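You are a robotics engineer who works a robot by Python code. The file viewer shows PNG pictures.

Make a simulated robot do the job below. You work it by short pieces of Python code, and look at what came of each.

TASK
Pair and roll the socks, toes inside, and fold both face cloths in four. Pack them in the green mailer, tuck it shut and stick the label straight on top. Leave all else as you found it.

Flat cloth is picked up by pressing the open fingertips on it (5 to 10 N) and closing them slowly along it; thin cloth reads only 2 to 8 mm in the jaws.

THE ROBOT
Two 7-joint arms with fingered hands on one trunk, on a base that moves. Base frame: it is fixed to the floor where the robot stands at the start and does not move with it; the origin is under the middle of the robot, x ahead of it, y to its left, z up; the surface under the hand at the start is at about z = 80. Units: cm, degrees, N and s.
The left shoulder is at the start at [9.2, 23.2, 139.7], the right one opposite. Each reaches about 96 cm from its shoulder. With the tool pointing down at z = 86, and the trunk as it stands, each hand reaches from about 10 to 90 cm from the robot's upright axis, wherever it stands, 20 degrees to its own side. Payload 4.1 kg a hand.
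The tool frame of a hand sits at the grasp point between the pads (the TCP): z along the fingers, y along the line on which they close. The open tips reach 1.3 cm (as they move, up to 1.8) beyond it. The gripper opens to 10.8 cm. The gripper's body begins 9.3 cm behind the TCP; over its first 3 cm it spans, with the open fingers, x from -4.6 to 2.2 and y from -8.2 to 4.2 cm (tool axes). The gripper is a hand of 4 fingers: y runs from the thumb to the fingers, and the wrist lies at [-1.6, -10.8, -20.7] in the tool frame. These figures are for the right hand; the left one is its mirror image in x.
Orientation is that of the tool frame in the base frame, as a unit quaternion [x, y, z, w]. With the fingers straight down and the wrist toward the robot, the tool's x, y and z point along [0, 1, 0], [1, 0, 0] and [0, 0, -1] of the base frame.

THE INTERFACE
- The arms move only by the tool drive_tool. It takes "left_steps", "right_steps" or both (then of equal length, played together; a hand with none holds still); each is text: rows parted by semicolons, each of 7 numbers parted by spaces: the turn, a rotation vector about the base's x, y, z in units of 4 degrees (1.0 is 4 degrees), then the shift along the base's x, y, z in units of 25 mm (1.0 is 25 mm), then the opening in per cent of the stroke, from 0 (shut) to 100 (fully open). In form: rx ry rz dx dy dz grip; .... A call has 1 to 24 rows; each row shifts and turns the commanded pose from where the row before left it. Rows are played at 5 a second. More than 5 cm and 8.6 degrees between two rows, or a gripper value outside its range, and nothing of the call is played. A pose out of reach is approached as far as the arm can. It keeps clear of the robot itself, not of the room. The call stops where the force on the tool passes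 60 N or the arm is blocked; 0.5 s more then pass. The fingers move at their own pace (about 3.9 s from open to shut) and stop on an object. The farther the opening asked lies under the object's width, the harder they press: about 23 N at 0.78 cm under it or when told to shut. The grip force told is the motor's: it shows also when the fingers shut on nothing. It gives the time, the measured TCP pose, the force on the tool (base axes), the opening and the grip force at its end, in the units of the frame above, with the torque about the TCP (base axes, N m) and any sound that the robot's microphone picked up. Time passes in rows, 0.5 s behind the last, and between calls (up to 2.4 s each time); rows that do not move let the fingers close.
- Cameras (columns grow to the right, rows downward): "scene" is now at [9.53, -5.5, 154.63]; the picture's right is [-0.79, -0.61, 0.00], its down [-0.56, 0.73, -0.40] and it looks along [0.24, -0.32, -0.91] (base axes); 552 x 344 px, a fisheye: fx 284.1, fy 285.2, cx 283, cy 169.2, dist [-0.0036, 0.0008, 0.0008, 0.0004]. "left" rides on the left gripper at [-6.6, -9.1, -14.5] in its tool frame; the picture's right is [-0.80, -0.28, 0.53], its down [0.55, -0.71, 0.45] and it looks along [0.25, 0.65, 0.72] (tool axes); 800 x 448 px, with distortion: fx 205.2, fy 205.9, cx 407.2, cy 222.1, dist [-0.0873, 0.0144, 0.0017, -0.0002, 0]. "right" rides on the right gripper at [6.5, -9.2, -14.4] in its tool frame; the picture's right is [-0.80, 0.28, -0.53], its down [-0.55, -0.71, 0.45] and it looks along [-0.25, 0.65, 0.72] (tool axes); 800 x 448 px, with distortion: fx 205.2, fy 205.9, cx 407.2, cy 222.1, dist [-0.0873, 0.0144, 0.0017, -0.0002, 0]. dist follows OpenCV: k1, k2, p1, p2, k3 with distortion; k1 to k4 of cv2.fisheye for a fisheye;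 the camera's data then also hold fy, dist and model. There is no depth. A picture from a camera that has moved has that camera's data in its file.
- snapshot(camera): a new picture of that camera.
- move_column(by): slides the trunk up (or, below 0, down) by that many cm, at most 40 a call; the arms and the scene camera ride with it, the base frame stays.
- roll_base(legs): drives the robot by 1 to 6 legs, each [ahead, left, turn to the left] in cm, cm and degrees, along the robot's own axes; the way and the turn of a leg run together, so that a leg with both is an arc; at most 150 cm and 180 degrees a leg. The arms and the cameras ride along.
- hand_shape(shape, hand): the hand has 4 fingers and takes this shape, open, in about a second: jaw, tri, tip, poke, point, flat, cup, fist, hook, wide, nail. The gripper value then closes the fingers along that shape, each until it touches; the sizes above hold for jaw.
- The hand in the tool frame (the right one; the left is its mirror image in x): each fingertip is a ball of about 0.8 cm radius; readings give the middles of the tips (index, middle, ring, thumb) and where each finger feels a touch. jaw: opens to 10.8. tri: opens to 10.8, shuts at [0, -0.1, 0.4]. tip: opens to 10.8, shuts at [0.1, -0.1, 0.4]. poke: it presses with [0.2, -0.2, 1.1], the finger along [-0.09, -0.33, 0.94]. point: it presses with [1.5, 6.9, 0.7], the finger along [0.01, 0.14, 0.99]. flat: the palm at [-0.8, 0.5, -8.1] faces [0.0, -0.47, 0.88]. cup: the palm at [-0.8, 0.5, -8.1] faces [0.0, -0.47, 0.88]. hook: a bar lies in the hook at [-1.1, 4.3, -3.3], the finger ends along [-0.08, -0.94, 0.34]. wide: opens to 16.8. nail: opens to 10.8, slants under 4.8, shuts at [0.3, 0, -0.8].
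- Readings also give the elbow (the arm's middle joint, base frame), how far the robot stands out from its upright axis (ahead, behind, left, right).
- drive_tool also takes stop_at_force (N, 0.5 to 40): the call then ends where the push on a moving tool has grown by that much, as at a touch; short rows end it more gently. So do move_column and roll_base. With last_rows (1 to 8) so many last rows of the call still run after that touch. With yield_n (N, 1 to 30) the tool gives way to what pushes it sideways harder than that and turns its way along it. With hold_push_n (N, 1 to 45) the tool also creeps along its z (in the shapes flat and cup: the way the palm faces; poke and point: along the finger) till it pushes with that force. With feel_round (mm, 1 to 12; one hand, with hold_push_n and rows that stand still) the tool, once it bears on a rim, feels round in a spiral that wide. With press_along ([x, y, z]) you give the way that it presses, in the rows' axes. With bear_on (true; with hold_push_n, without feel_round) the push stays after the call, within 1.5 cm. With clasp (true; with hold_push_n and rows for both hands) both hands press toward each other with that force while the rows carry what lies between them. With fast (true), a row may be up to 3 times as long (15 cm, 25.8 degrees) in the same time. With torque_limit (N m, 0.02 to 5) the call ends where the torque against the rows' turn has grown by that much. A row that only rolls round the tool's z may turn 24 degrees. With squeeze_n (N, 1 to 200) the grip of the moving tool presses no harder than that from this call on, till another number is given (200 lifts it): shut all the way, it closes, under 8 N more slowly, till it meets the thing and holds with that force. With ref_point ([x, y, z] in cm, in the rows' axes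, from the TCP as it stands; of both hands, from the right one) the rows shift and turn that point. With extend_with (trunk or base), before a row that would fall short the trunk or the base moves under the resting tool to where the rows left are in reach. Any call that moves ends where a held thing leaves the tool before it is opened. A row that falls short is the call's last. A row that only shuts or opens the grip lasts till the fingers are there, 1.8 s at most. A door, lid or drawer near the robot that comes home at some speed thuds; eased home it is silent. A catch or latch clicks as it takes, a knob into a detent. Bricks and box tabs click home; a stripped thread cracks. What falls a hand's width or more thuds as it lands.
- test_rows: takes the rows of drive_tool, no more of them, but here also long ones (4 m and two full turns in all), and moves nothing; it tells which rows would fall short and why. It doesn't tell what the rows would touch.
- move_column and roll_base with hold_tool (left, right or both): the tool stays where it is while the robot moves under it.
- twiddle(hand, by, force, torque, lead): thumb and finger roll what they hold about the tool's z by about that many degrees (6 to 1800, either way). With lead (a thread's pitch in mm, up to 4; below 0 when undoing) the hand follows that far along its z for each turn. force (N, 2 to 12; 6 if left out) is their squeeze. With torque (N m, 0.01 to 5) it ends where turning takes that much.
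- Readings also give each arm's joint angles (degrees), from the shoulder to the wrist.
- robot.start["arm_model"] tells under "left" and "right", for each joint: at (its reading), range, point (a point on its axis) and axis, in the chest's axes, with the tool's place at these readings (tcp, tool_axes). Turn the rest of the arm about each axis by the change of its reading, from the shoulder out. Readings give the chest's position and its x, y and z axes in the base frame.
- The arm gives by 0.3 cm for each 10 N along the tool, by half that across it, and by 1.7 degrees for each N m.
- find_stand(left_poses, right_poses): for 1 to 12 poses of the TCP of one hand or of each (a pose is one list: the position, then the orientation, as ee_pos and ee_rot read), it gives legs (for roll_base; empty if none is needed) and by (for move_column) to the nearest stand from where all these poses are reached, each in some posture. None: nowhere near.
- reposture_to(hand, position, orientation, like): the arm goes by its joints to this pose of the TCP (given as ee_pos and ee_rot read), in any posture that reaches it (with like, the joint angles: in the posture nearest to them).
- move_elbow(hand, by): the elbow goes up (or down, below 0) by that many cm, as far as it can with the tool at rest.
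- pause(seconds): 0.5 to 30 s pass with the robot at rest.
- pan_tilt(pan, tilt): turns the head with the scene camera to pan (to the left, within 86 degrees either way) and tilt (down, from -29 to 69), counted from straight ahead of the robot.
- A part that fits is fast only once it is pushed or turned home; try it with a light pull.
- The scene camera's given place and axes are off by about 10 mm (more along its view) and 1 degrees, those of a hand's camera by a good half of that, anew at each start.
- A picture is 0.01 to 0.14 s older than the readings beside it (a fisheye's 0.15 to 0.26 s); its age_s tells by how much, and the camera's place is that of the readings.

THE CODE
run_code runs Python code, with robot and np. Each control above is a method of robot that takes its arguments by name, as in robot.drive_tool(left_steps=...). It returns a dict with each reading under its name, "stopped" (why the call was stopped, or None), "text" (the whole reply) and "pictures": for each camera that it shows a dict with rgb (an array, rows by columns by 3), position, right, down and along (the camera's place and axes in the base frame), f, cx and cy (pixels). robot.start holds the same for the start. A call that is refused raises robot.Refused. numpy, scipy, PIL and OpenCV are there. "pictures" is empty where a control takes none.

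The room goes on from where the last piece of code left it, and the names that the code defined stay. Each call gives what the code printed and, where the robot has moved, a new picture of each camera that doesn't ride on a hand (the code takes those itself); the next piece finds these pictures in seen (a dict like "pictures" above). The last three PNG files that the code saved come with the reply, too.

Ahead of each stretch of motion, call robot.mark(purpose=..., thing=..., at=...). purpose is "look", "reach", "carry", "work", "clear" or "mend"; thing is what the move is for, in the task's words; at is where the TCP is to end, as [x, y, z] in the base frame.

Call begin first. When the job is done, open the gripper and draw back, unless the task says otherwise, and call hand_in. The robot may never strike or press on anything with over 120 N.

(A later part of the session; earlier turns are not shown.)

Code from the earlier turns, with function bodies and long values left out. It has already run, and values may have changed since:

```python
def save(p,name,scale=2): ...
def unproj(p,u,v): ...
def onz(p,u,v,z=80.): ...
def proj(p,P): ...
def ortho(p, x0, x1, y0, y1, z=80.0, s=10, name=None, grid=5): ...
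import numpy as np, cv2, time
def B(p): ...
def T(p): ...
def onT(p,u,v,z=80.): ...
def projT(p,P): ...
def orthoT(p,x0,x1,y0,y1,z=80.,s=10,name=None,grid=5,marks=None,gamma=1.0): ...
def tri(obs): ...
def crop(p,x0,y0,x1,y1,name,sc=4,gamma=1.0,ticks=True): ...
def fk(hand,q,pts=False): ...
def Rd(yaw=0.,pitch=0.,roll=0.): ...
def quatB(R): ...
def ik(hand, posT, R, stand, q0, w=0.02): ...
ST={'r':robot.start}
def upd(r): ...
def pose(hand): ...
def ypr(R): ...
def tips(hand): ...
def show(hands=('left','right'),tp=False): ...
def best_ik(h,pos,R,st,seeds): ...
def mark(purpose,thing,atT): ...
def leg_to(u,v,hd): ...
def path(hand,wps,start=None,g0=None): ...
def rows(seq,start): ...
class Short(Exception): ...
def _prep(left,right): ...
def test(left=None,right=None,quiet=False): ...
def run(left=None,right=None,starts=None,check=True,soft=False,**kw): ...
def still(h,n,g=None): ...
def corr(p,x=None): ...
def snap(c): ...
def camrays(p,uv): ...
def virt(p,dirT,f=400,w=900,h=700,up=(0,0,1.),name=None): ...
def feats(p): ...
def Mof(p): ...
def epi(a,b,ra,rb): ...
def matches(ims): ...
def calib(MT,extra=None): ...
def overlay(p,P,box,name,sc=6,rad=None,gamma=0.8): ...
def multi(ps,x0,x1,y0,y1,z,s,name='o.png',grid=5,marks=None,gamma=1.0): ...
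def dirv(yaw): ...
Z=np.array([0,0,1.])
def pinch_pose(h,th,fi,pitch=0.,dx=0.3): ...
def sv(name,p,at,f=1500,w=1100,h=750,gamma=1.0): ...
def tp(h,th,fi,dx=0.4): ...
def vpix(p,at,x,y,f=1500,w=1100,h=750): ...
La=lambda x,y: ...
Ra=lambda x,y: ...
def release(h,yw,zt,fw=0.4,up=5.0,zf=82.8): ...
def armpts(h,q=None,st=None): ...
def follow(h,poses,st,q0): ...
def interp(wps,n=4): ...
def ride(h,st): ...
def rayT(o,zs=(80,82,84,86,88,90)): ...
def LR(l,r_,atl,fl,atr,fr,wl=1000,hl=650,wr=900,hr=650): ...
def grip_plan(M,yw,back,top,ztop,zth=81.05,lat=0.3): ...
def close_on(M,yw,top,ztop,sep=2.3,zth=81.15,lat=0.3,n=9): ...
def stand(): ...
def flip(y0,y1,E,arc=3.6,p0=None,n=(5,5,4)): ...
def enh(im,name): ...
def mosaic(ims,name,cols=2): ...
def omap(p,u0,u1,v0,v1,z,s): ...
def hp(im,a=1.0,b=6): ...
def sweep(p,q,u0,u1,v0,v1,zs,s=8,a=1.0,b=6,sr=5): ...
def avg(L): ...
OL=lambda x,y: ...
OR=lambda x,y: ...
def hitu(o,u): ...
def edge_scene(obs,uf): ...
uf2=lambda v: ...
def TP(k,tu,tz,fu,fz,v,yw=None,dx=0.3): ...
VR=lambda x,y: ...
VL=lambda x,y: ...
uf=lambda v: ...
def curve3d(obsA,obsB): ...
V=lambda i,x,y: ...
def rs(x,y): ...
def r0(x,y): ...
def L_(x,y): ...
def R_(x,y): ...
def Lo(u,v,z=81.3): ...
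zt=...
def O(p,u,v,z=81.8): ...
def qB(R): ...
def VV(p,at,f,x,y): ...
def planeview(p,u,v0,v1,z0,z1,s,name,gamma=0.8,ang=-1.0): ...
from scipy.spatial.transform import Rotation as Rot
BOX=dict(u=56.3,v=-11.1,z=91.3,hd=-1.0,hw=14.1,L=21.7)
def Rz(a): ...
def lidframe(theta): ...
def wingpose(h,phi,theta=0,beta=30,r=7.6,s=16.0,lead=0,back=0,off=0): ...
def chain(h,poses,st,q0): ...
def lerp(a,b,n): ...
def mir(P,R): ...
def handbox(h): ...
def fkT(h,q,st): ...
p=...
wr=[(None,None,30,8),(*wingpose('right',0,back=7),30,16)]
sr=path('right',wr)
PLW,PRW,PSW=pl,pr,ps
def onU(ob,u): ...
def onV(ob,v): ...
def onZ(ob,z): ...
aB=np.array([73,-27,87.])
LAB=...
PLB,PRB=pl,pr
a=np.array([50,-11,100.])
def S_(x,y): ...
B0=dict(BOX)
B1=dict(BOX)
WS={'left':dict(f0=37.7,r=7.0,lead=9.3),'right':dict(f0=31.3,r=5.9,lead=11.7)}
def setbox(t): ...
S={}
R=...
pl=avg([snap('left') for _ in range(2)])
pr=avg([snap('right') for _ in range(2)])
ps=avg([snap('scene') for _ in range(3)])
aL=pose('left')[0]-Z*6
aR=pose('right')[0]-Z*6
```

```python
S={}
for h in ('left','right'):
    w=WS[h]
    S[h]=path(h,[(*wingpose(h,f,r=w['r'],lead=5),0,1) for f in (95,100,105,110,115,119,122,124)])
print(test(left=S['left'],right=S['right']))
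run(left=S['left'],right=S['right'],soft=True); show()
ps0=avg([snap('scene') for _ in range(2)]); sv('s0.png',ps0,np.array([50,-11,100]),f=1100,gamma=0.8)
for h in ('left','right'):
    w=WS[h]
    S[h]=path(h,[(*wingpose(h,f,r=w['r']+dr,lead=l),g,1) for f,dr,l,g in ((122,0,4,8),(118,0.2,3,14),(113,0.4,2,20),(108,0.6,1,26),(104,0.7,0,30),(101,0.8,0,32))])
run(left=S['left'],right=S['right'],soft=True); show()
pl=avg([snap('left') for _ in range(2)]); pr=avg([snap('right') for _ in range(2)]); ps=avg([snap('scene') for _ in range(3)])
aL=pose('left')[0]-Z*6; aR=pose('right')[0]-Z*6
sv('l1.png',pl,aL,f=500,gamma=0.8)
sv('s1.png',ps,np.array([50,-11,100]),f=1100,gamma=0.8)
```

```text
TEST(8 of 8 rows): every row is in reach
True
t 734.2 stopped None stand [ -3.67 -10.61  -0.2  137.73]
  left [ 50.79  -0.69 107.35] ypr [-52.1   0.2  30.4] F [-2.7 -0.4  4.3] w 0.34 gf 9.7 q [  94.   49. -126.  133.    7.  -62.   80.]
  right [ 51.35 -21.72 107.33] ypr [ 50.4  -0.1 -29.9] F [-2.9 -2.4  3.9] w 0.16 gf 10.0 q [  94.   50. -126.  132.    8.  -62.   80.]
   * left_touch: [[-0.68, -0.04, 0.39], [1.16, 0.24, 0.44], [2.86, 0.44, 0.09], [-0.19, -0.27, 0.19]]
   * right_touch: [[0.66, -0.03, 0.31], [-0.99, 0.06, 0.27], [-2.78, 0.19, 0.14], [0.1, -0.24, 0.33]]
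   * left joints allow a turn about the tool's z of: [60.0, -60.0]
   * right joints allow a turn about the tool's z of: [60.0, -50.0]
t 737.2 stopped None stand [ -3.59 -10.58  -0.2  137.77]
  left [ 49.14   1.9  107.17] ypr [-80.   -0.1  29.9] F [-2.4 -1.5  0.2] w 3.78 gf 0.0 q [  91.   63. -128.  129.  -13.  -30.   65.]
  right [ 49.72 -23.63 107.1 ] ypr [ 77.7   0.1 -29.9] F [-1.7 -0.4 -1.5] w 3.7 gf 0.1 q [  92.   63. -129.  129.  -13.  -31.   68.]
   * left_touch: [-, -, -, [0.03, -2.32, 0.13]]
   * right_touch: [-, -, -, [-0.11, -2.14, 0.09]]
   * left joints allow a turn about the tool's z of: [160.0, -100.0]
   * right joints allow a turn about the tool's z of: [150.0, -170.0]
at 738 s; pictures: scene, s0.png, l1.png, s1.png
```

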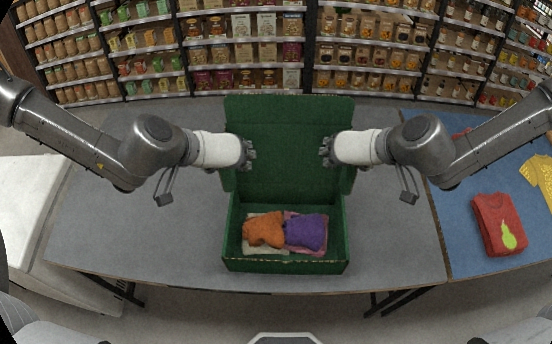

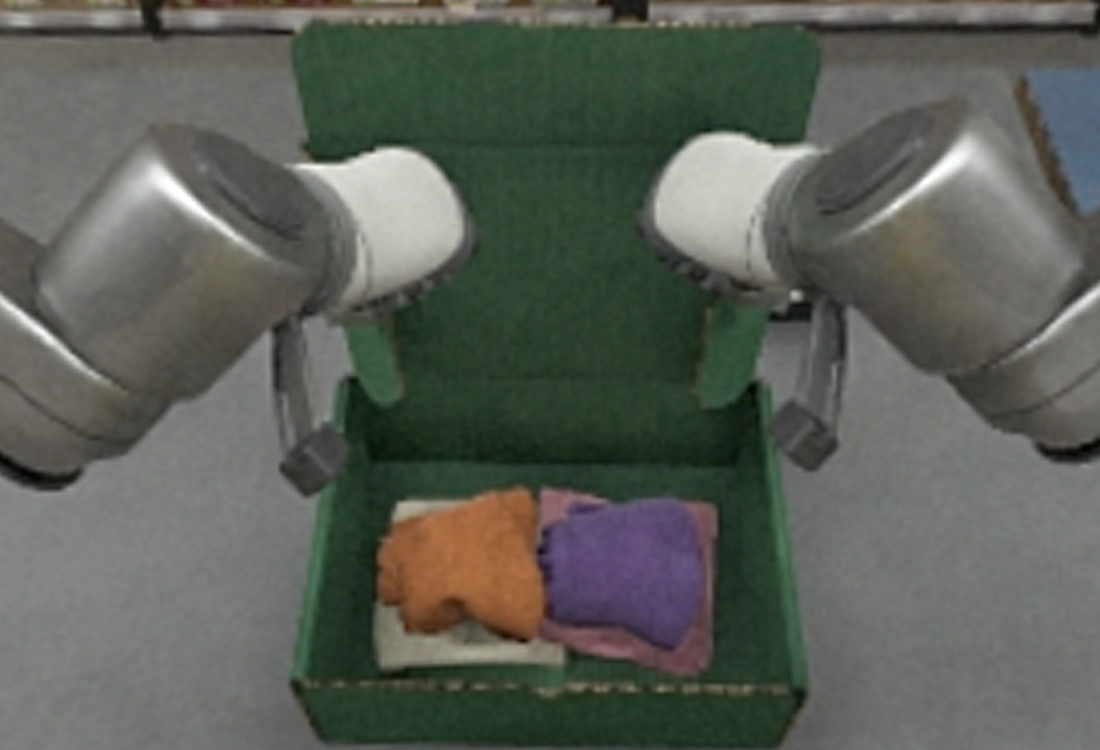

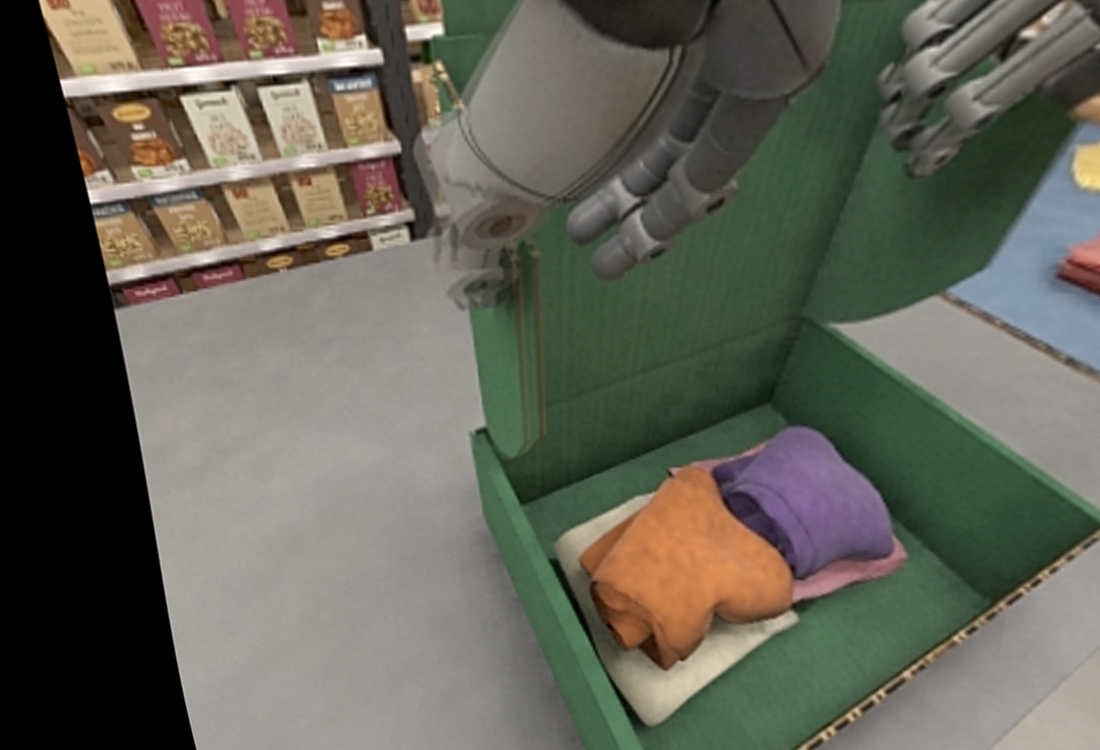

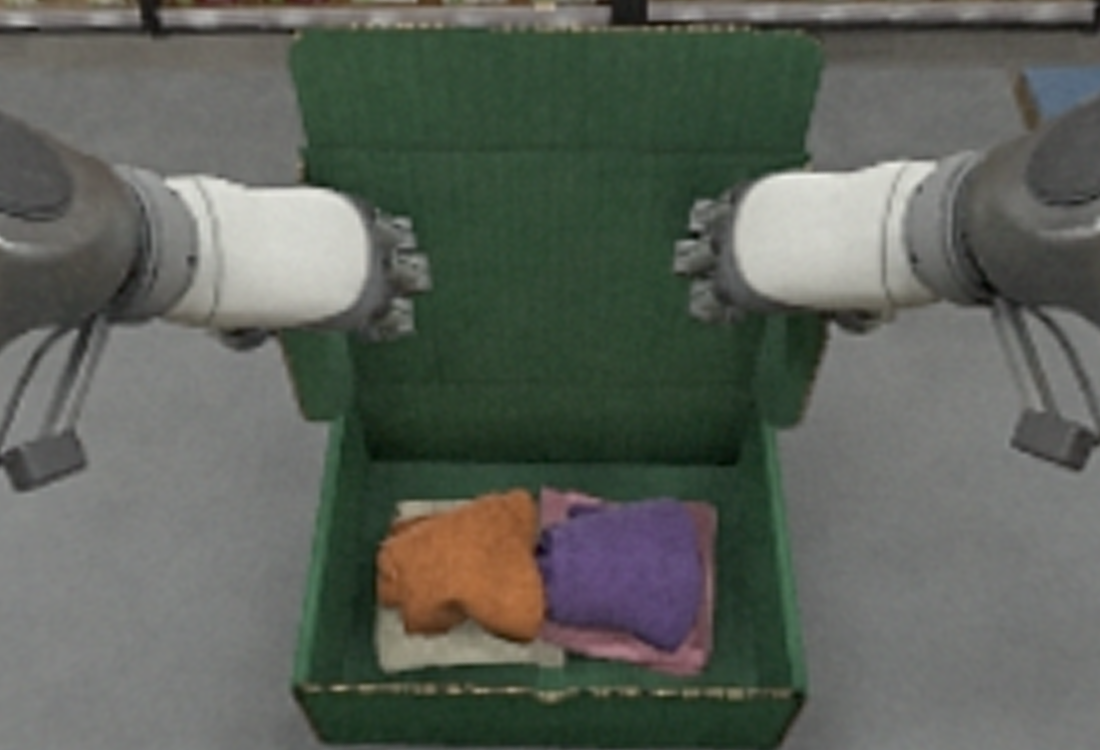

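```python
S={h:path(h,[(None,None,62,5),(None,None,62,2)]) for h in ('left','right')}
run(left=S['left'],right=S['right'],soft=True); show()
pl=avg([snap('left') for _ in range(2)]); pr=avg([snap('right') for _ in range(2)]); ps=avg([snap('scene') for _ in range(3)])
aL=pose('left')[0]-Z*6; aR=pose('right')[0]-Z*6
sv('l1.png',pl,aL,f=500,gamma=0.8)
sv('r1.png',pr,aR,f=500,gamma=0.8)
sv('s1.png',ps,np.array([50,-11,100]),f=1100,gamma=0.8)
print(tips('left'),tips('right'))
```

```text
t 740.9 stopped None stand [ -3.57 -10.59  -0.2  137.77]
  left [ 49.16   1.88 107.16] ypr [-79.9  -0.2  29.7] F [-1.6 -1.4  0.7] w 6.75 gf 0.0 q [  91.   63. -128.  129.  -13.  -31.   65.]
  right [ 49.75 -23.64 107.1 ] ypr [ 77.8  -0.  -30. ] F [-1.8  0.4  0. ] w 6.66 gf 0.0 q [  92.   63. -129.  129.  -13.  -31.   68.]
   * left_mean force: [-1.88, -0.52, 0.52]
   * right_mean force: [-1.44, 1.02, -0.05]
   * right_touch: [-, -, -, [0.12, -3.88, -2.73]]
   * left joints allow a turn about the tool's z of: [160.0, -100.0]
   * right joints allow a turn about the tool's z of: [150.0, -170.0]
[[ 49.37  -2.19 106.22]
 [ 50.93  -1.99 107.27]
 [ 52.23  -1.79 108.52]
 [ 48.88   6.07 107.07]] [[ 50.09 -19.55 106.39]
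 [ 51.62 -19.91 107.26]
 [ 52.94 -20.18 108.5 ]
 [ 49.34 -27.85 107.08]]
at 741 s; pictures: scene, l1.png, r1.png, s1.png
```

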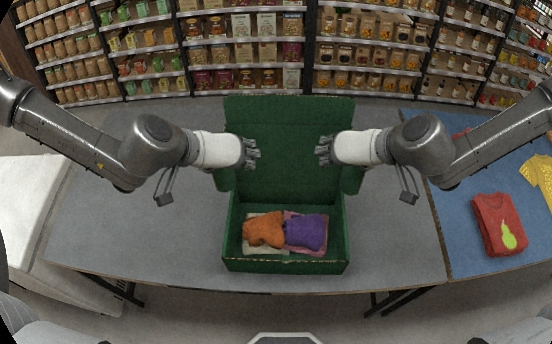

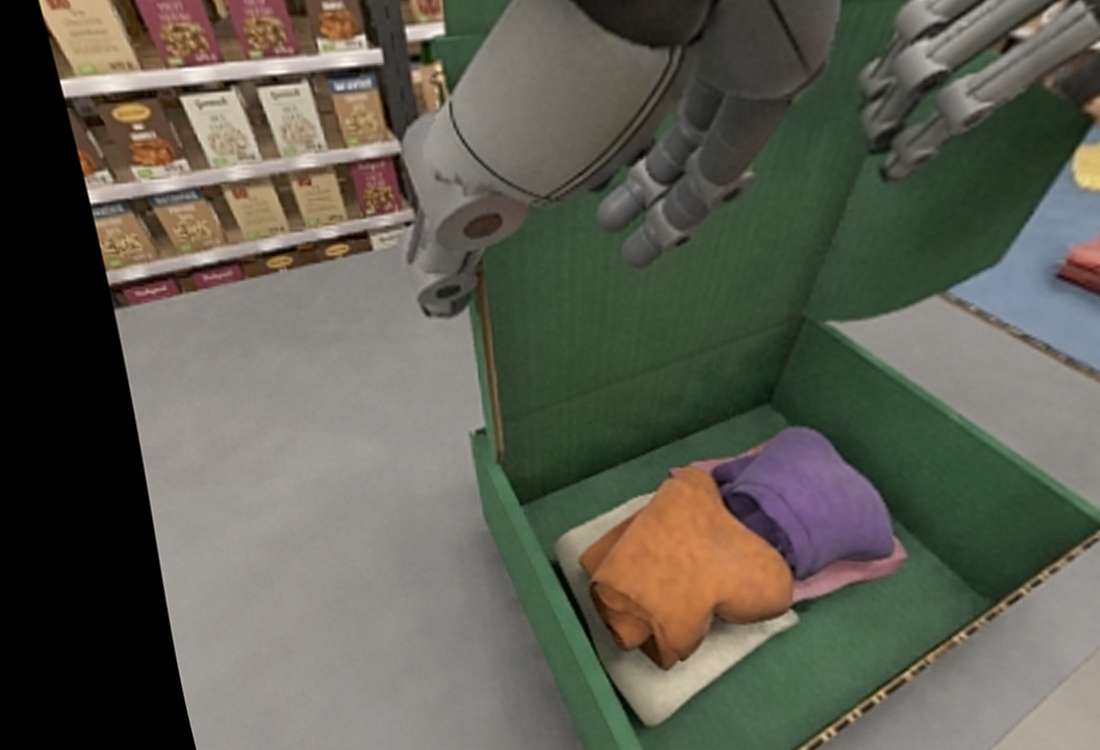

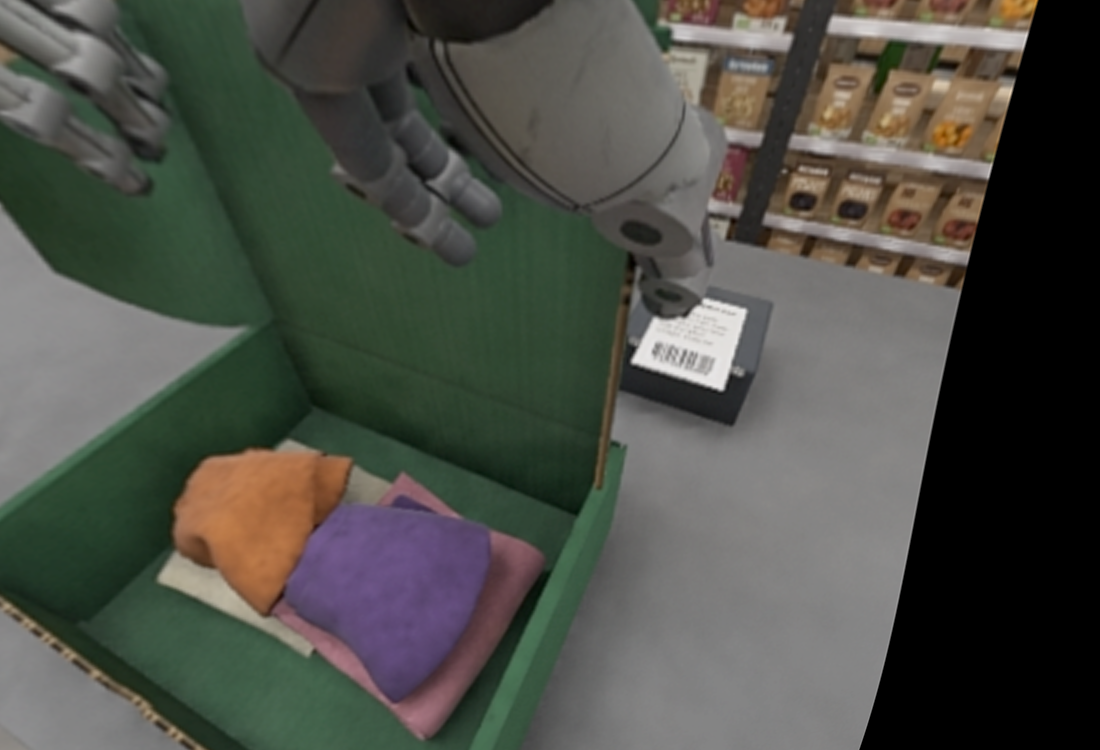

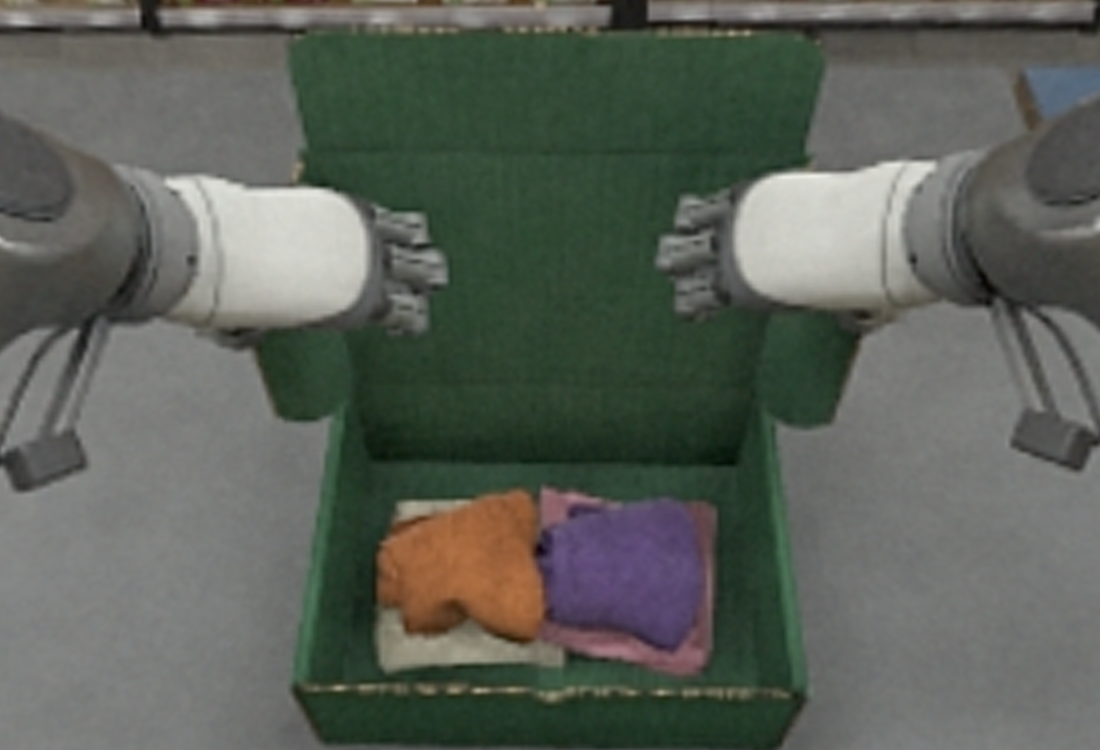

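```python
a=np.array([50,-11,100.])
def S_(x,y): return vpix(ps,a,x,y,f=1100)
print('scene front',onZ(S_(293,686),91.1),onZ(S_(807,694),91.1),'crease',onZ(S_(302,150),113),onZ(S_(812,152),113),'hinge',onZ(S_(352,384),91.3),onZ(S_(750,387),91.3))
print('L back',onZ(vpix(pl,aL,471,433,f=500),91.1),'R back',onZ(vpix(pr,aR,626,447,f=500),91.1))
print('tri BL',tri([vpix(pl,aL,474,431,f=500),vpix(pr,aR,258,324,f=500)]),'BR',tri([vpix(pl,aL,812,316,f=500),vpix(pr,aR,624,444,f=500)]))
print('wing tips',tri([vpix(pl,aL,502,462,f=500),vpix(pr,aR,56,270,f=500)]),tri([vpix(pl,aL,997,263,f=500),vpix(pr,aR,597,487,f=500)]))
orthoT(pl,28,62,-32,10,z=91.1,s=24,name='l1.png',gamma=0.7)
orthoT(pr,28,62,-32,10,z=91.1,s=24,name='r1.png',gamma=0.7)
st=stand()
for h,kw in (('left',dict(r=8.4,s=12.8,beta=45)),('right',dict(r=7.0,s=15.8,beta=30))):
    o=chain(h,[wingpose(h,96,theta=t,**kw) for t in range(0,41,4)],st,ST['r'][h+'_joint angles'])
    for i in (0,5,10): print(h,o[i][0].round(0),round(o[i][1],2),armpts(h,o[i][0])[0][3:].round(0).tolist())
```

```text
scene front [33.62  4.8  91.1 ] [ 32.54 -26.08  91.1 ] crease [ 56.51   2.82 113.  ] [ 55.79 -25.82 113.  ] hinge [55.73  3.12 91.3 ] [ 54.91 -25.44  91.3 ]
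L back [56.09  4.14 91.1 ] R back [ 54.83 -26.67  91.1 ]
tri BL (array([55.34,  3.99, 91.33]), [0.48, 0.48]) BR (array([ 54.96, -26.48,  90.97]), [0.11, 0.11])
wing tips (array([ 46.61,   5.53, 100.49]), [0.31, 0.31]) (array([ 45.72, -27.29, 100.52]), [0.11, 0.11])
left [  80.   61. -127.  127.  -33.  -42.   63.] 0.0 [[34.0, 39.0, 140.0], [36.0, 32.0, 131.0], [34.0, 12.0, 120.0], [37.0, 9.0, 117.0]]
left [  64.   54. -128.  123.  -55.  -67.   57.] 0.0 [[33.0, 38.0, 130.0], [32.0, 32.0, 121.0], [26.0, 12.0, 110.0], [30.0, 9.0, 109.0]]
left [  51.   45. -128.  106.  -73.  -83.   54.] 0.0 [[31.0, 35.0, 121.0], [30.0, 30.0, 111.0], [21.0, 12.0, 98.0], [25.0, 9.0, 98.0]]
right [  90.   65. -128.  126.  -17.  -24.   65.] 0.0 [[32.0, -60.0, 146.0], [36.0, -54.0, 138.0], [39.0, -34.0, 126.0], [42.0, -31.0, 122.0]]
right [  73.   61. -128.  131.  -41.  -54.   61.] 0.0 [[32.0, -61.0, 137.0], [33.0, -54.0, 128.0], [28.0, -34.0, 118.0], [32.0, -31.0, 115.0]]
right [  56.   52. -129.  121.  -63.  -75.   55.] 0.0 [[31.0, -59.0, 126.0], [29.0, -53.0, 117.0], [21.0, -34.0, 107.0], [25.0, -31.0, 106.0]]
at 741 s; pictures: l1.png, r1.png
```

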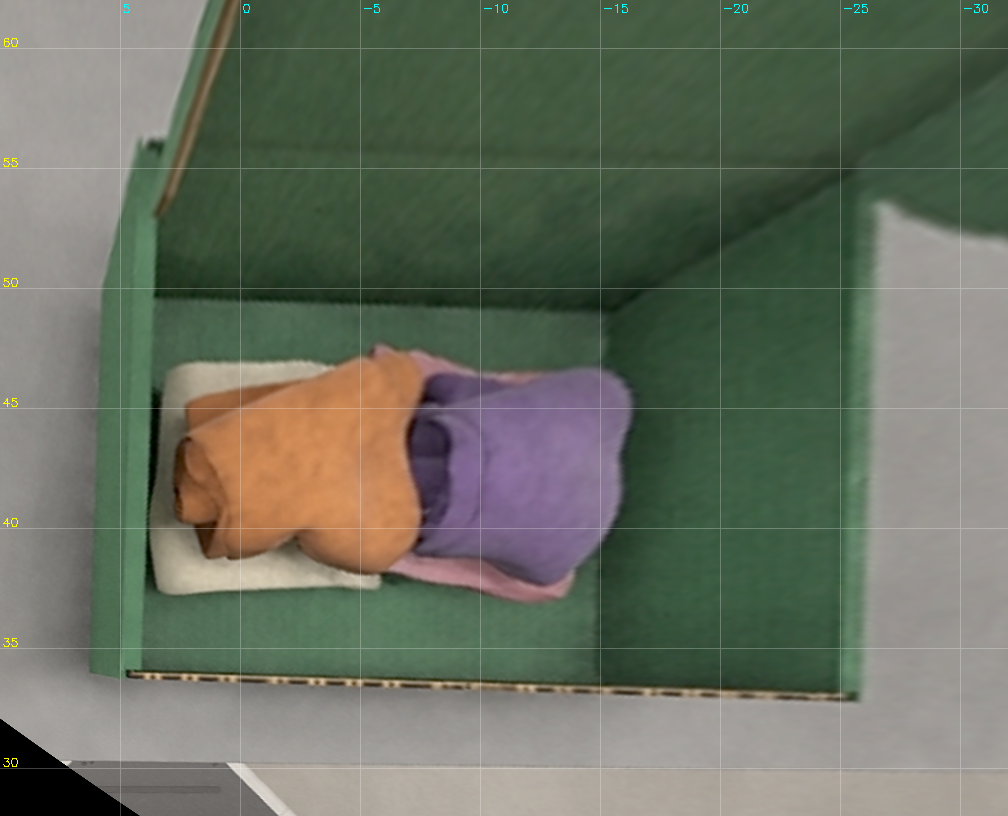

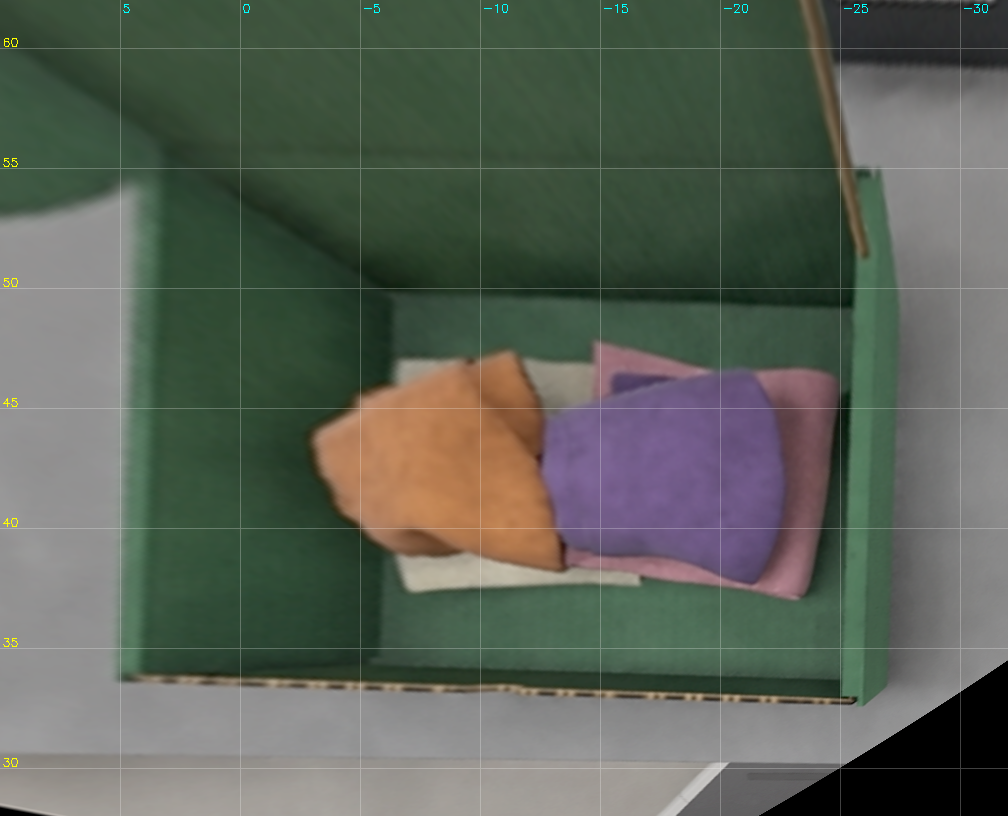

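```python
BOX.update(u=55.5,v=-10.95,hd=-1.8)
KW={'left':dict(r=8.2,s=12.8,beta=45),'right':dict(r=7.0,s=15.6,beta=30)}
S={h:path(h,[(*wingpose(h,97,theta=-1.5,**KW[h]),20,8),(None,None,0,5)]) for h in KW}
print(test(left=S['left'],right=S['right']))
mark('work','mailer lid',wingpose('left',95,theta=40,**KW['left'])[0])
run(left=S['left'],right=S['right'],soft=True,squeeze_n=9); show()
S={h:path(h,[(*wingpose(h,97,theta=t,**KW[h]),0,1) for t in (0,3,7,11,15,19,22,24)]) for h in KW}
run(left=S['left'],right=S['right'],soft=True); show()
pl=avg([snap('left') for _ in range(2)]); pr=avg([snap('right') for _ in range(2)]); ps=avg([snap('scene') for _ in range(3)])
sv('l1.png',pl,np.array([49,0,94]),f=700,gamma=0.8)
sv('r1.png',pr,np.array([49,-23,94]),f=700,gamma=0.8)
sv('s1.png',ps,np.array([48,-11,98]),f=1100,gamma=0.8)
```

```text
TEST(13 of 13 rows): every row is in reach
True
t 746.3 stopped None stand [ -3.63 -10.59  -0.2  137.67]
  left [ 48.07   2.35 104.32] ypr [-84.7   0.1  43.4] F [-0.1 -0.3  2.2] w 0.5 gf 9.2 q [  80.   62. -126.  128.  -32.  -41.   62.]
  right [ 48.56 -23.94 107.15] ypr [ 81.2  -0.2 -28.3] F [-1.3 -0.1 -0.8] w 0.62 gf 9.0 q [  92.   64. -130.  129.  -14.  -27.   66.]
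   * left_mean force: [-0.52, 0.04, 2.08]
   * left_touch: [[-0.81, 0.25, 0.32], [1.05, 0.27, 0.46], [2.66, 0.24, 0.07], [-0.05, -0.1, 0.23]]
   * right_mean force: [-0.69, -0.35, -1.46]
   * right_touch: [[0.86, 0.28, 0.33], -, [-2.68, 0.0, 0.14], [0.13, -0.07, 0.23]]
   * left joints allow a turn about the tool's z of: [130.0, -180.0]
   * right joints allow a turn about the tool's z of: [100.0, -170.0]
t 748.4 stopped None stand [ -3.74 -10.58  -0.2  137.85]
  left [43.22  2.58 99.73] ypr [-77.9   8.   69. ] F [-2.9  0.7  4.1] w 0.38 gf 8.7 q [  57.   54. -124.  121.  -61.  -69.   54.]
  right [ 42.31 -23.8  102.79] ypr [ 78.    5.1 -53.8] F [-1.7 -2.8  2.9] w 0.54 gf 8.7 q [  66.   59. -126.  133.  -45.  -62.   56.]
   * left_touch: [[-0.92, 0.26, 0.3], [0.98, 0.18, 0.3], [2.68, 0.22, 0.07], [-0.09, -0.13, 0.2]]
   * right_touch: [[0.91, 0.24, 0.35], [-0.99, 0.13, 0.39], [-2.74, -0.01, 0.18], [0.05, -0.06, 0.2]]
   * left joints allow a turn about the tool's z of: [140.0, -200.0]
   * right joints allow a turn about the tool's z of: [210.0, -130.0]
at 749 s; pictures: scene, l1.png, r1.png, s1.png
```

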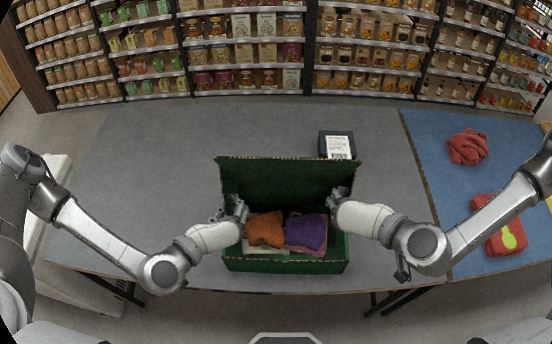

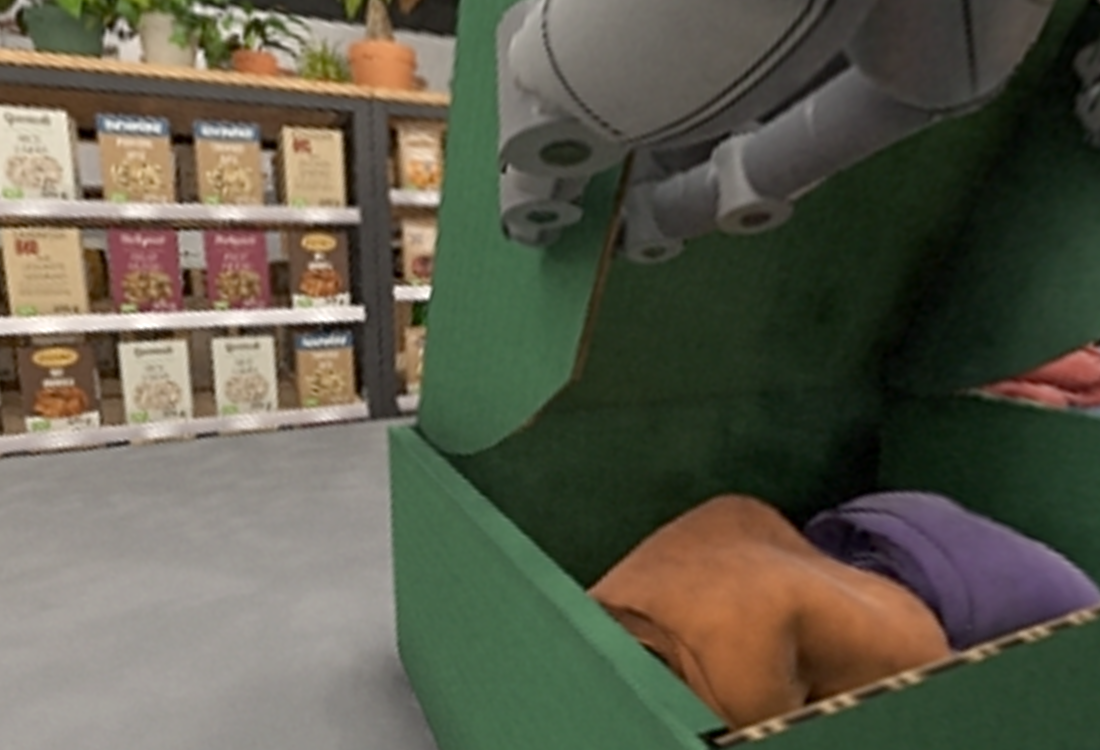

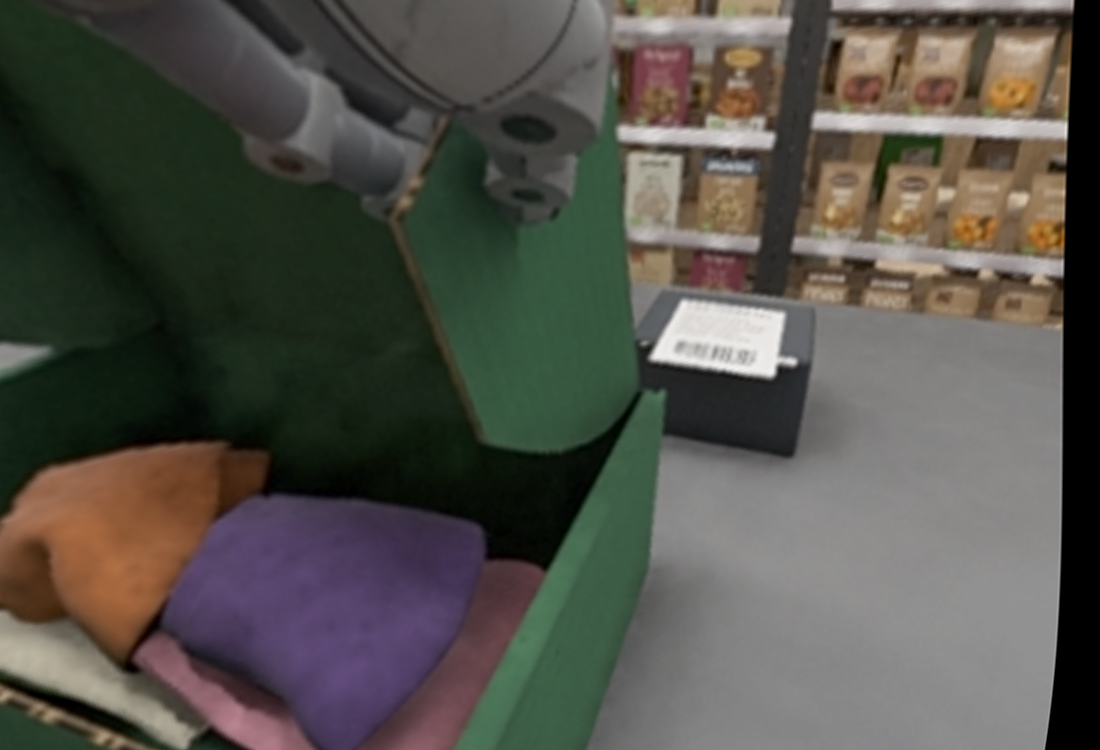

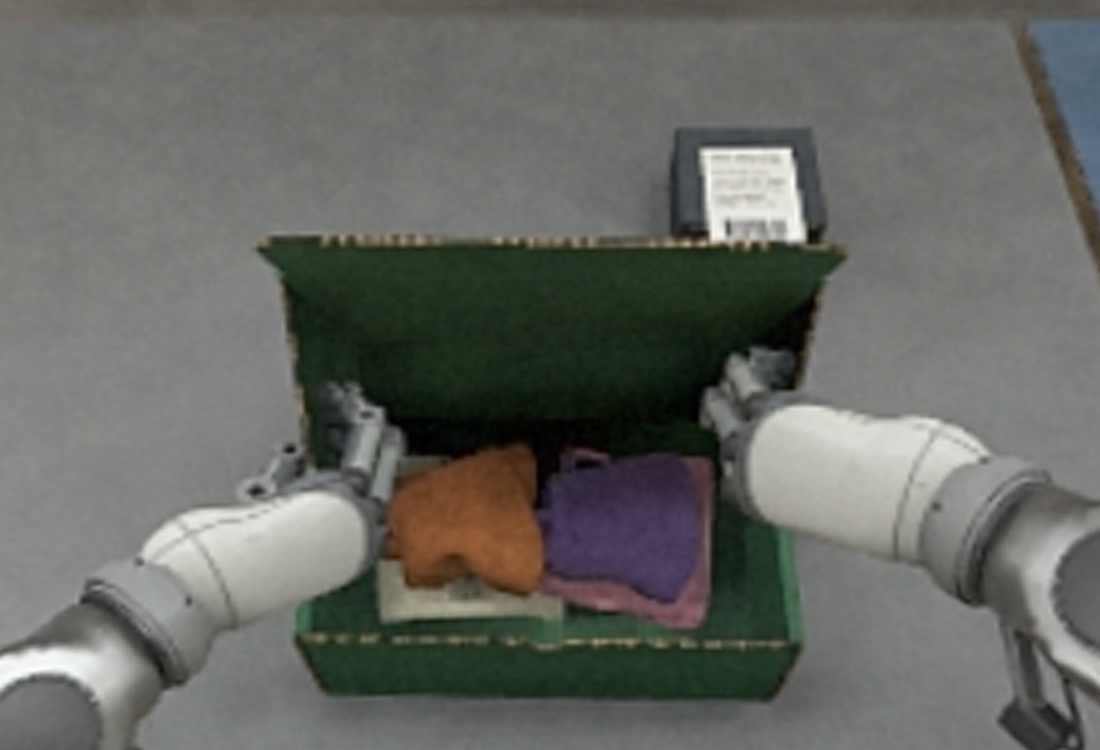

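```python
S={h:path(h,[(*wingpose(h,f,theta=t,**KW[h]),0,1) for t,f in ((26,96.5),(29,96),(32,95),(35,94.5),(38,94),(40,93.5),(41,93))]) for h in KW}
print(test(left=S['left'],right=S['right']))
run(left=S['left'],right=S['right'],soft=True); show()
pl=avg([snap('left') for _ in range(2)]); pr=avg([snap('right') for _ in range(2)]); ps=avg([snap('scene') for _ in range(4)])
aL=np.array([45,-2,96.]); aR=np.array([45,-20,98.]); aS=np.array([46,-11,98.])
sv('l1.png',pl,aL,f=480,gamma=0.8)
sv('r1.png',pr,aR,f=480,gamma=0.8)
sv('s1.png',ps,aS,f=1100,gamma=0.8)
print(T(pl['position']),T(pr['position']))
```

```text
TEST(7 of 7 rows): every row is in reach
True
t 750.5 stopped None stand [ -3.77 -10.57  -0.2  137.71]
  left [41.41  3.21 95.55] ypr [-69.2  20.1  85.7] F [-2.  -1.6  1.7] w 0.43 gf 9.1 q [  48.   48. -124.  106.  -78.  -77.   53.]
  right [ 39.6  -24.2   98.47] ypr [ 80.6   5.6 -71.1] F [-2.3 -1.5  3.9] w 0.48 gf 9.0 q [  52.   54. -125.  121.  -65.  -72.   50.]
   * left_touch: [[-0.83, 0.25, 0.41], [1.06, 0.22, 0.38], [2.72, 0.18, -0.06], [-0.14, -0.12, 0.19]]
   * right_touch: [[0.88, 0.14, 0.36], [-0.92, 0.12, 0.3], [-2.83, 0.07, 0.05], [0.05, -0.05, 0.25]]
   * left joints allow a turn about the tool's z of: [150.0, -140.0]
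   * right joints allow a turn about the tool's z of: [190.0, -190.0]
[26.26 12.94 89.81] [ 23.31 -31.89  97.14]
at 750 s; pictures: scene, l1.png, r1.png, s1.png
```

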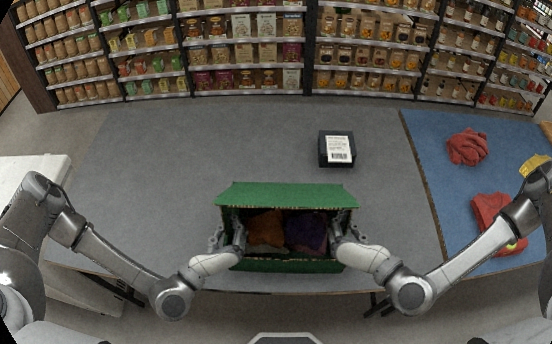

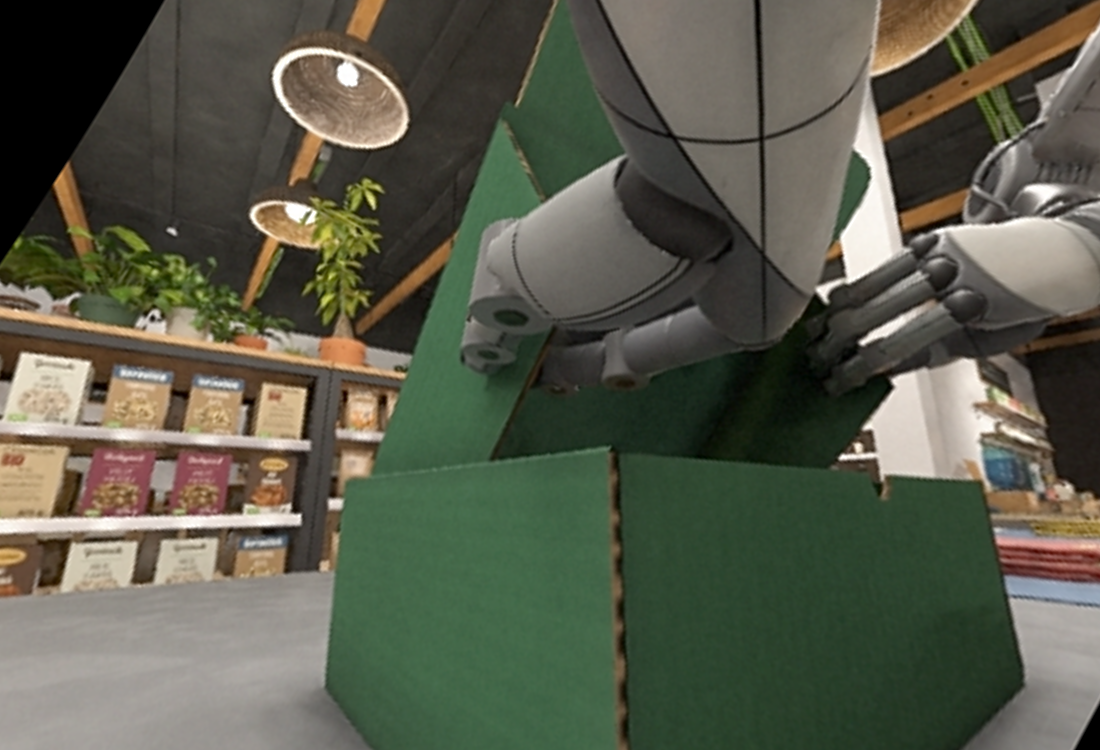

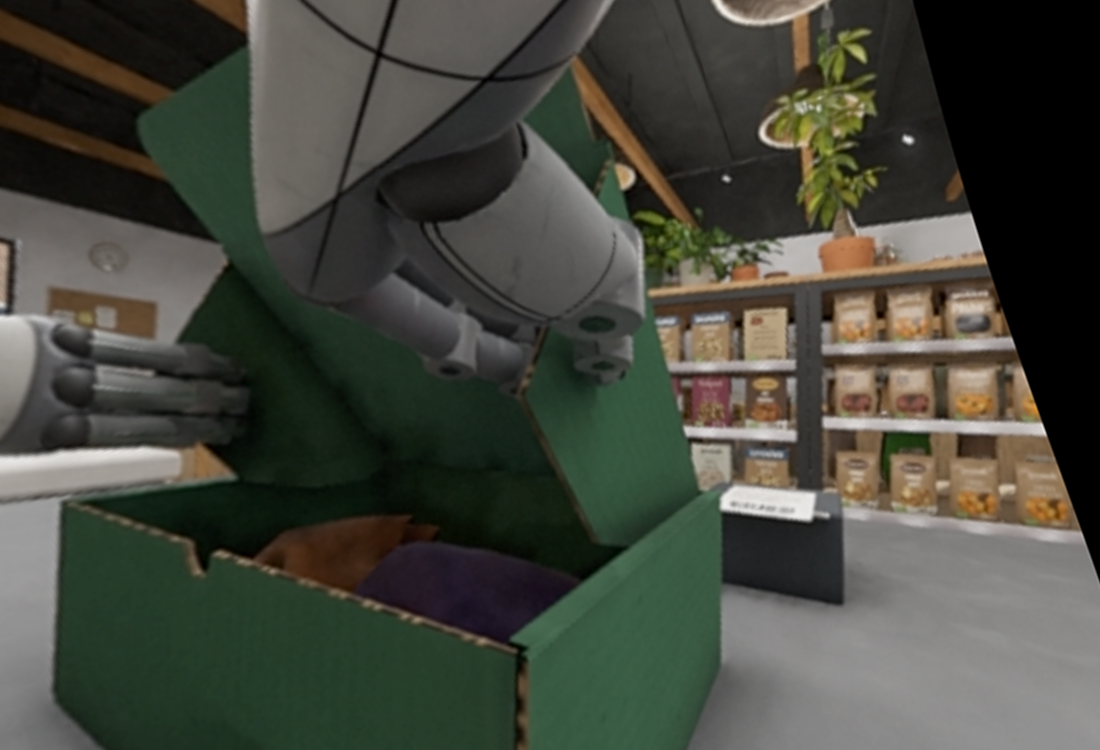

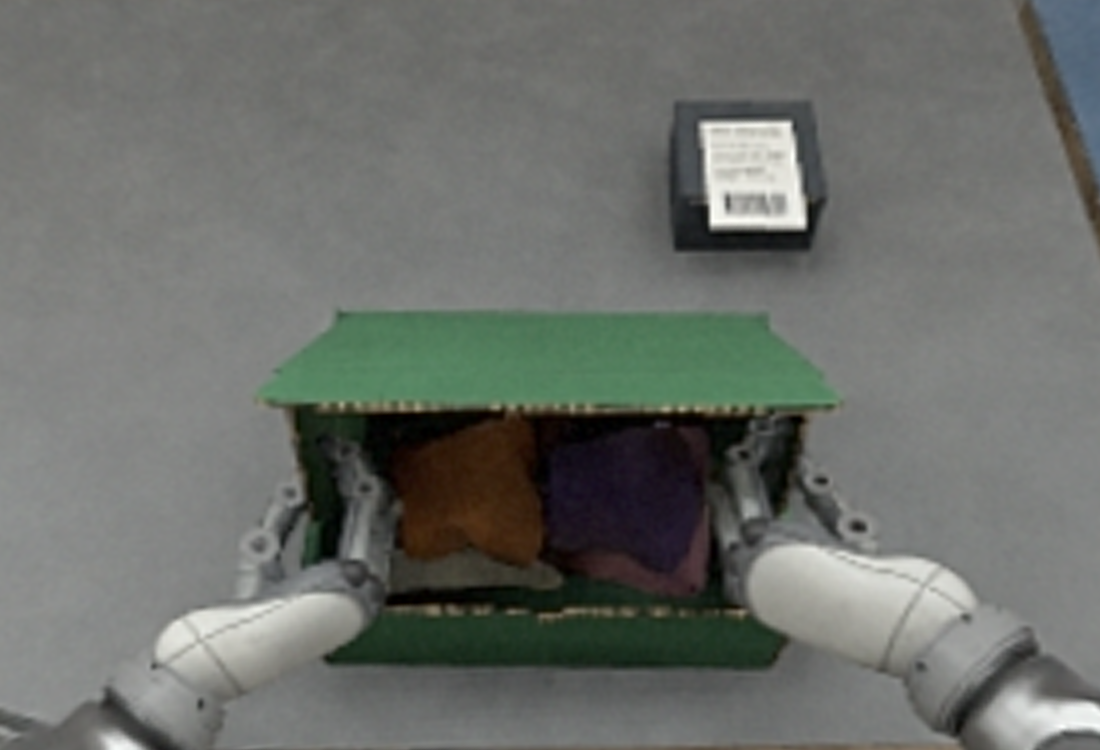

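```python
def L_(x,y): return vpix(pl,aL,x,y,f=480)
def R_(x,y): return vpix(pr,aR,x,y,f=480)
def S_(x,y): return vpix(ps,aS,x,y,f=1100)
print('FL top',tri([L_(612,450),R_(62,502)]))
print('FR top',tri([L_(981,481),R_(522,650)]))
print('notch',tri([L_(882,499),R_(199,574),S_(550,619)]))
print('FL bottom',tri([R_(55,695),S_(327,663)]),'FR bottom',tri([L_(1024,683),S_(771,666)]))
print('BL bottom',onV(L_(328,690),4.1),'BL top',onV(L_(348,479),4.1),'BR bottom',onV(R_(720,668),-26.6),'BR top',onV(R_(722,487),-26.6))
print('crease L',tri([L_(507,102),R_(224,252)]),'crease R',onV(R_(610,142),-25.0))
print('flap tip L',tri([R_(141,122),S_(258,400)]),'R',tri([L_(868,168),S_(843,404)]))
print('hinge',onZ(S_(338,313),91.6),onZ(S_(768,316),91.6))
```

```text
FL top (array([33.93,  5.05, 90.93]), [0.05, 0.05])
FR top (array([ 33.22, -25.69,  90.91]), [0.06, 0.06])
notch (array([ 33.47, -10.6 ,  89.85]), [0.25, 0.13, 0.27])
FL bottom (array([33.76,  4.74, 80.55]), [0.06, 0.06]) FR bottom (array([ 33.17, -26.15,  79.94]), [0.16, 0.16])
BL bottom [56.4   4.1  79.91] BL top [56.71  4.1  90.96] BR bottom [ 54.61 -26.6   80.23] BR top [ 56.14 -26.6   90.97]
crease L (array([ 41.17,   3.5 , 106.77]), [0.04, 0.04]) crease R [ 40.82 -25.   107.02]
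flap tip L (array([ 35.81,   2.44, 112.85]), [0.19, 0.19]) R (array([ 35.06, -23.93, 112.97]), [0.3, 0.3])
hinge [55.59  3.95 91.6 ] [ 54.66 -26.75  91.6 ]
at 750 s; pictures: none, as the robot has not moved
```

```python
BOX.update(u=55.75,v=-10.75,z=91.2,hd=-1.5,L=21.5)
def flappose(theta,psi,pitch=None,sep=None,r=5.6,sf=5.2,vv=-0.6,gap=0.0,gapf=0.0,h='right'):
    H,es,nl,ev=lidframe(theta); C=H+es*BOX['L']+ev*vv; a=np.radians(psi)
    f=es*np.cos(a)-nl*np.sin(a); nf=nl*np.cos(a)+es*np.sin(a)
    th=C+f*r+nf*(0.95+gap)
    if pitch is None: fi=C-es*sf+nl*(0.95+gapf)
    else: fi=th+(dirv(BOX['hd'])*np.cos(np.radians(pitch))+Z*np.sin(np.radians(pitch)))*sep
    P,R,g=tp(h,th,fi,0.0)
    return P,R,g,((fi-C)@es,(fi-C)@nl)
for psi,pt,sp in [(0,-8,8.4),(30,0,8.4),(60,6,8.4),(85,10,8.4)]:
    x=flappose(43,psi,pt,sp); print(psi,x[0].round(1),ypr(x[1]).round(0),round(x[2]),np.round(x[3],1))
for th_,psi in [(43,85),(43,110),(60,110),(72,110)]:
    x=flappose(th_,psi,r=5.2); print(th_,psi,x[0].round(1),ypr(x[1]).round(0),round(x[2]))
p,R=pose('right')[:2]; zt=R[:,2]
P1=flappose(43,0,-8,8.4,r=6.0,gap=1.6)
wr=[(p+np.array([0,-0.2,0]),R,22,3),(p-zt*6+np.array([0,-1.5,0]),R,26,3),
    (np.array([33.5,-35.0,108.0]),Rot.from_matrix([R,P1[1]]).mean(weights=[0.68,0.32]).as_matrix(),40,5),
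    (np.array([39.0,-31.0,118.0]),Rot.from_matrix([R,P1[1]]).mean(weights=[0.3,0.7]).as_matrix(),55,6),
    (P1[0]+np.array([-0.5,-5,2.5]),P1[1],P1[2],5),(P1[0],P1[1],P1[2],2)]
sr=path('right',wr); print(len(sr),test(right=sr))
o=chain('right',[(x[0],x[1]) for x in sr]+[flappose(43,psi,pt,sp)[:2] for psi,pt,sp in [(0,-8,8.4),(30,0,8.4),(60,6,8.4),(85,10,8.4)]]+[flappose(t_,110,r=5.2)[:2] for t_ in (43,52,60,66,72)],stand(),ST['r']['right_joint angles'])
for i in (5,10,16,21,23,25,27,28,30,32): print(o[i][0].round(0),round(o[i][1],2),armpts('right',o[i][0])[0][3:].round(0).tolist())
def boxdist(W,theta=43):
    H,es,nl,ev=lidframe(theta); D=W-H; s_=D@es; v_=D@ev; n_=D@nl
    return np.sqrt(np.maximum(0,s_-29.7)**2+np.maximum(0,-s_)**2+np.maximum(0,np.abs(v_)-14.2)**2+n_**2).min()
def handpts(h,g):
    w=0.054*g+0.75; sx=1 if h=='right' else -1; pts=[]
    for t in np.linspace(0,1,6):
        for x in (0.9,-1,-2.8): pts.append((sx*x*(1+0.3*t),w+(4.0-w)*t+1.5*np.sin(np.pi*t),0.4-9.5*t))
        pts.append((0,-w+(-6.0+w)*t-1.0*np.sin(np.pi*t),0.3-10*t))
    return np.array(pts)
print([round(boxdist(handpts('right',x[2])@x[1].T+x[0]),1) for x in sr])
```

```text
Traceback (most recent call last):
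  File "code227", line 11, in <module>
    x=flappose(43,psi,pt,sp); print(psi,x[0].round(1),ypr(x[1]).round(0),round(x[2]),np.round(x[3],1))
  File "code227", line 8, in flappose
    P,R,g=tp(h,th,fi,0.0)
          ~~^^^^^^^^^^^^^
TypeError: 'numpy.ndarray' object is not callable
at 750 s; pictures: none, as the robot has not moved
```

```python
print(type(tp))
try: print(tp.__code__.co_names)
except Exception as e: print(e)
for n in ['tp','path','run','still','test','pose','tips','show','mark','Rd','ypr','dirv','quatB','ik','fk','tri','sv','snap','avg','onT','projT','vpix','orthoT','armpts','stand','upd','T','B','corr','release']:
    if not callable(globals()[n]): print('NOT CALLABLE',n)
```

```text
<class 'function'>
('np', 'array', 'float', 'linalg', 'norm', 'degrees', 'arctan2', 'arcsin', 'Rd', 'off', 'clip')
at 750 s; pictures: none, as the robot has not moved
```

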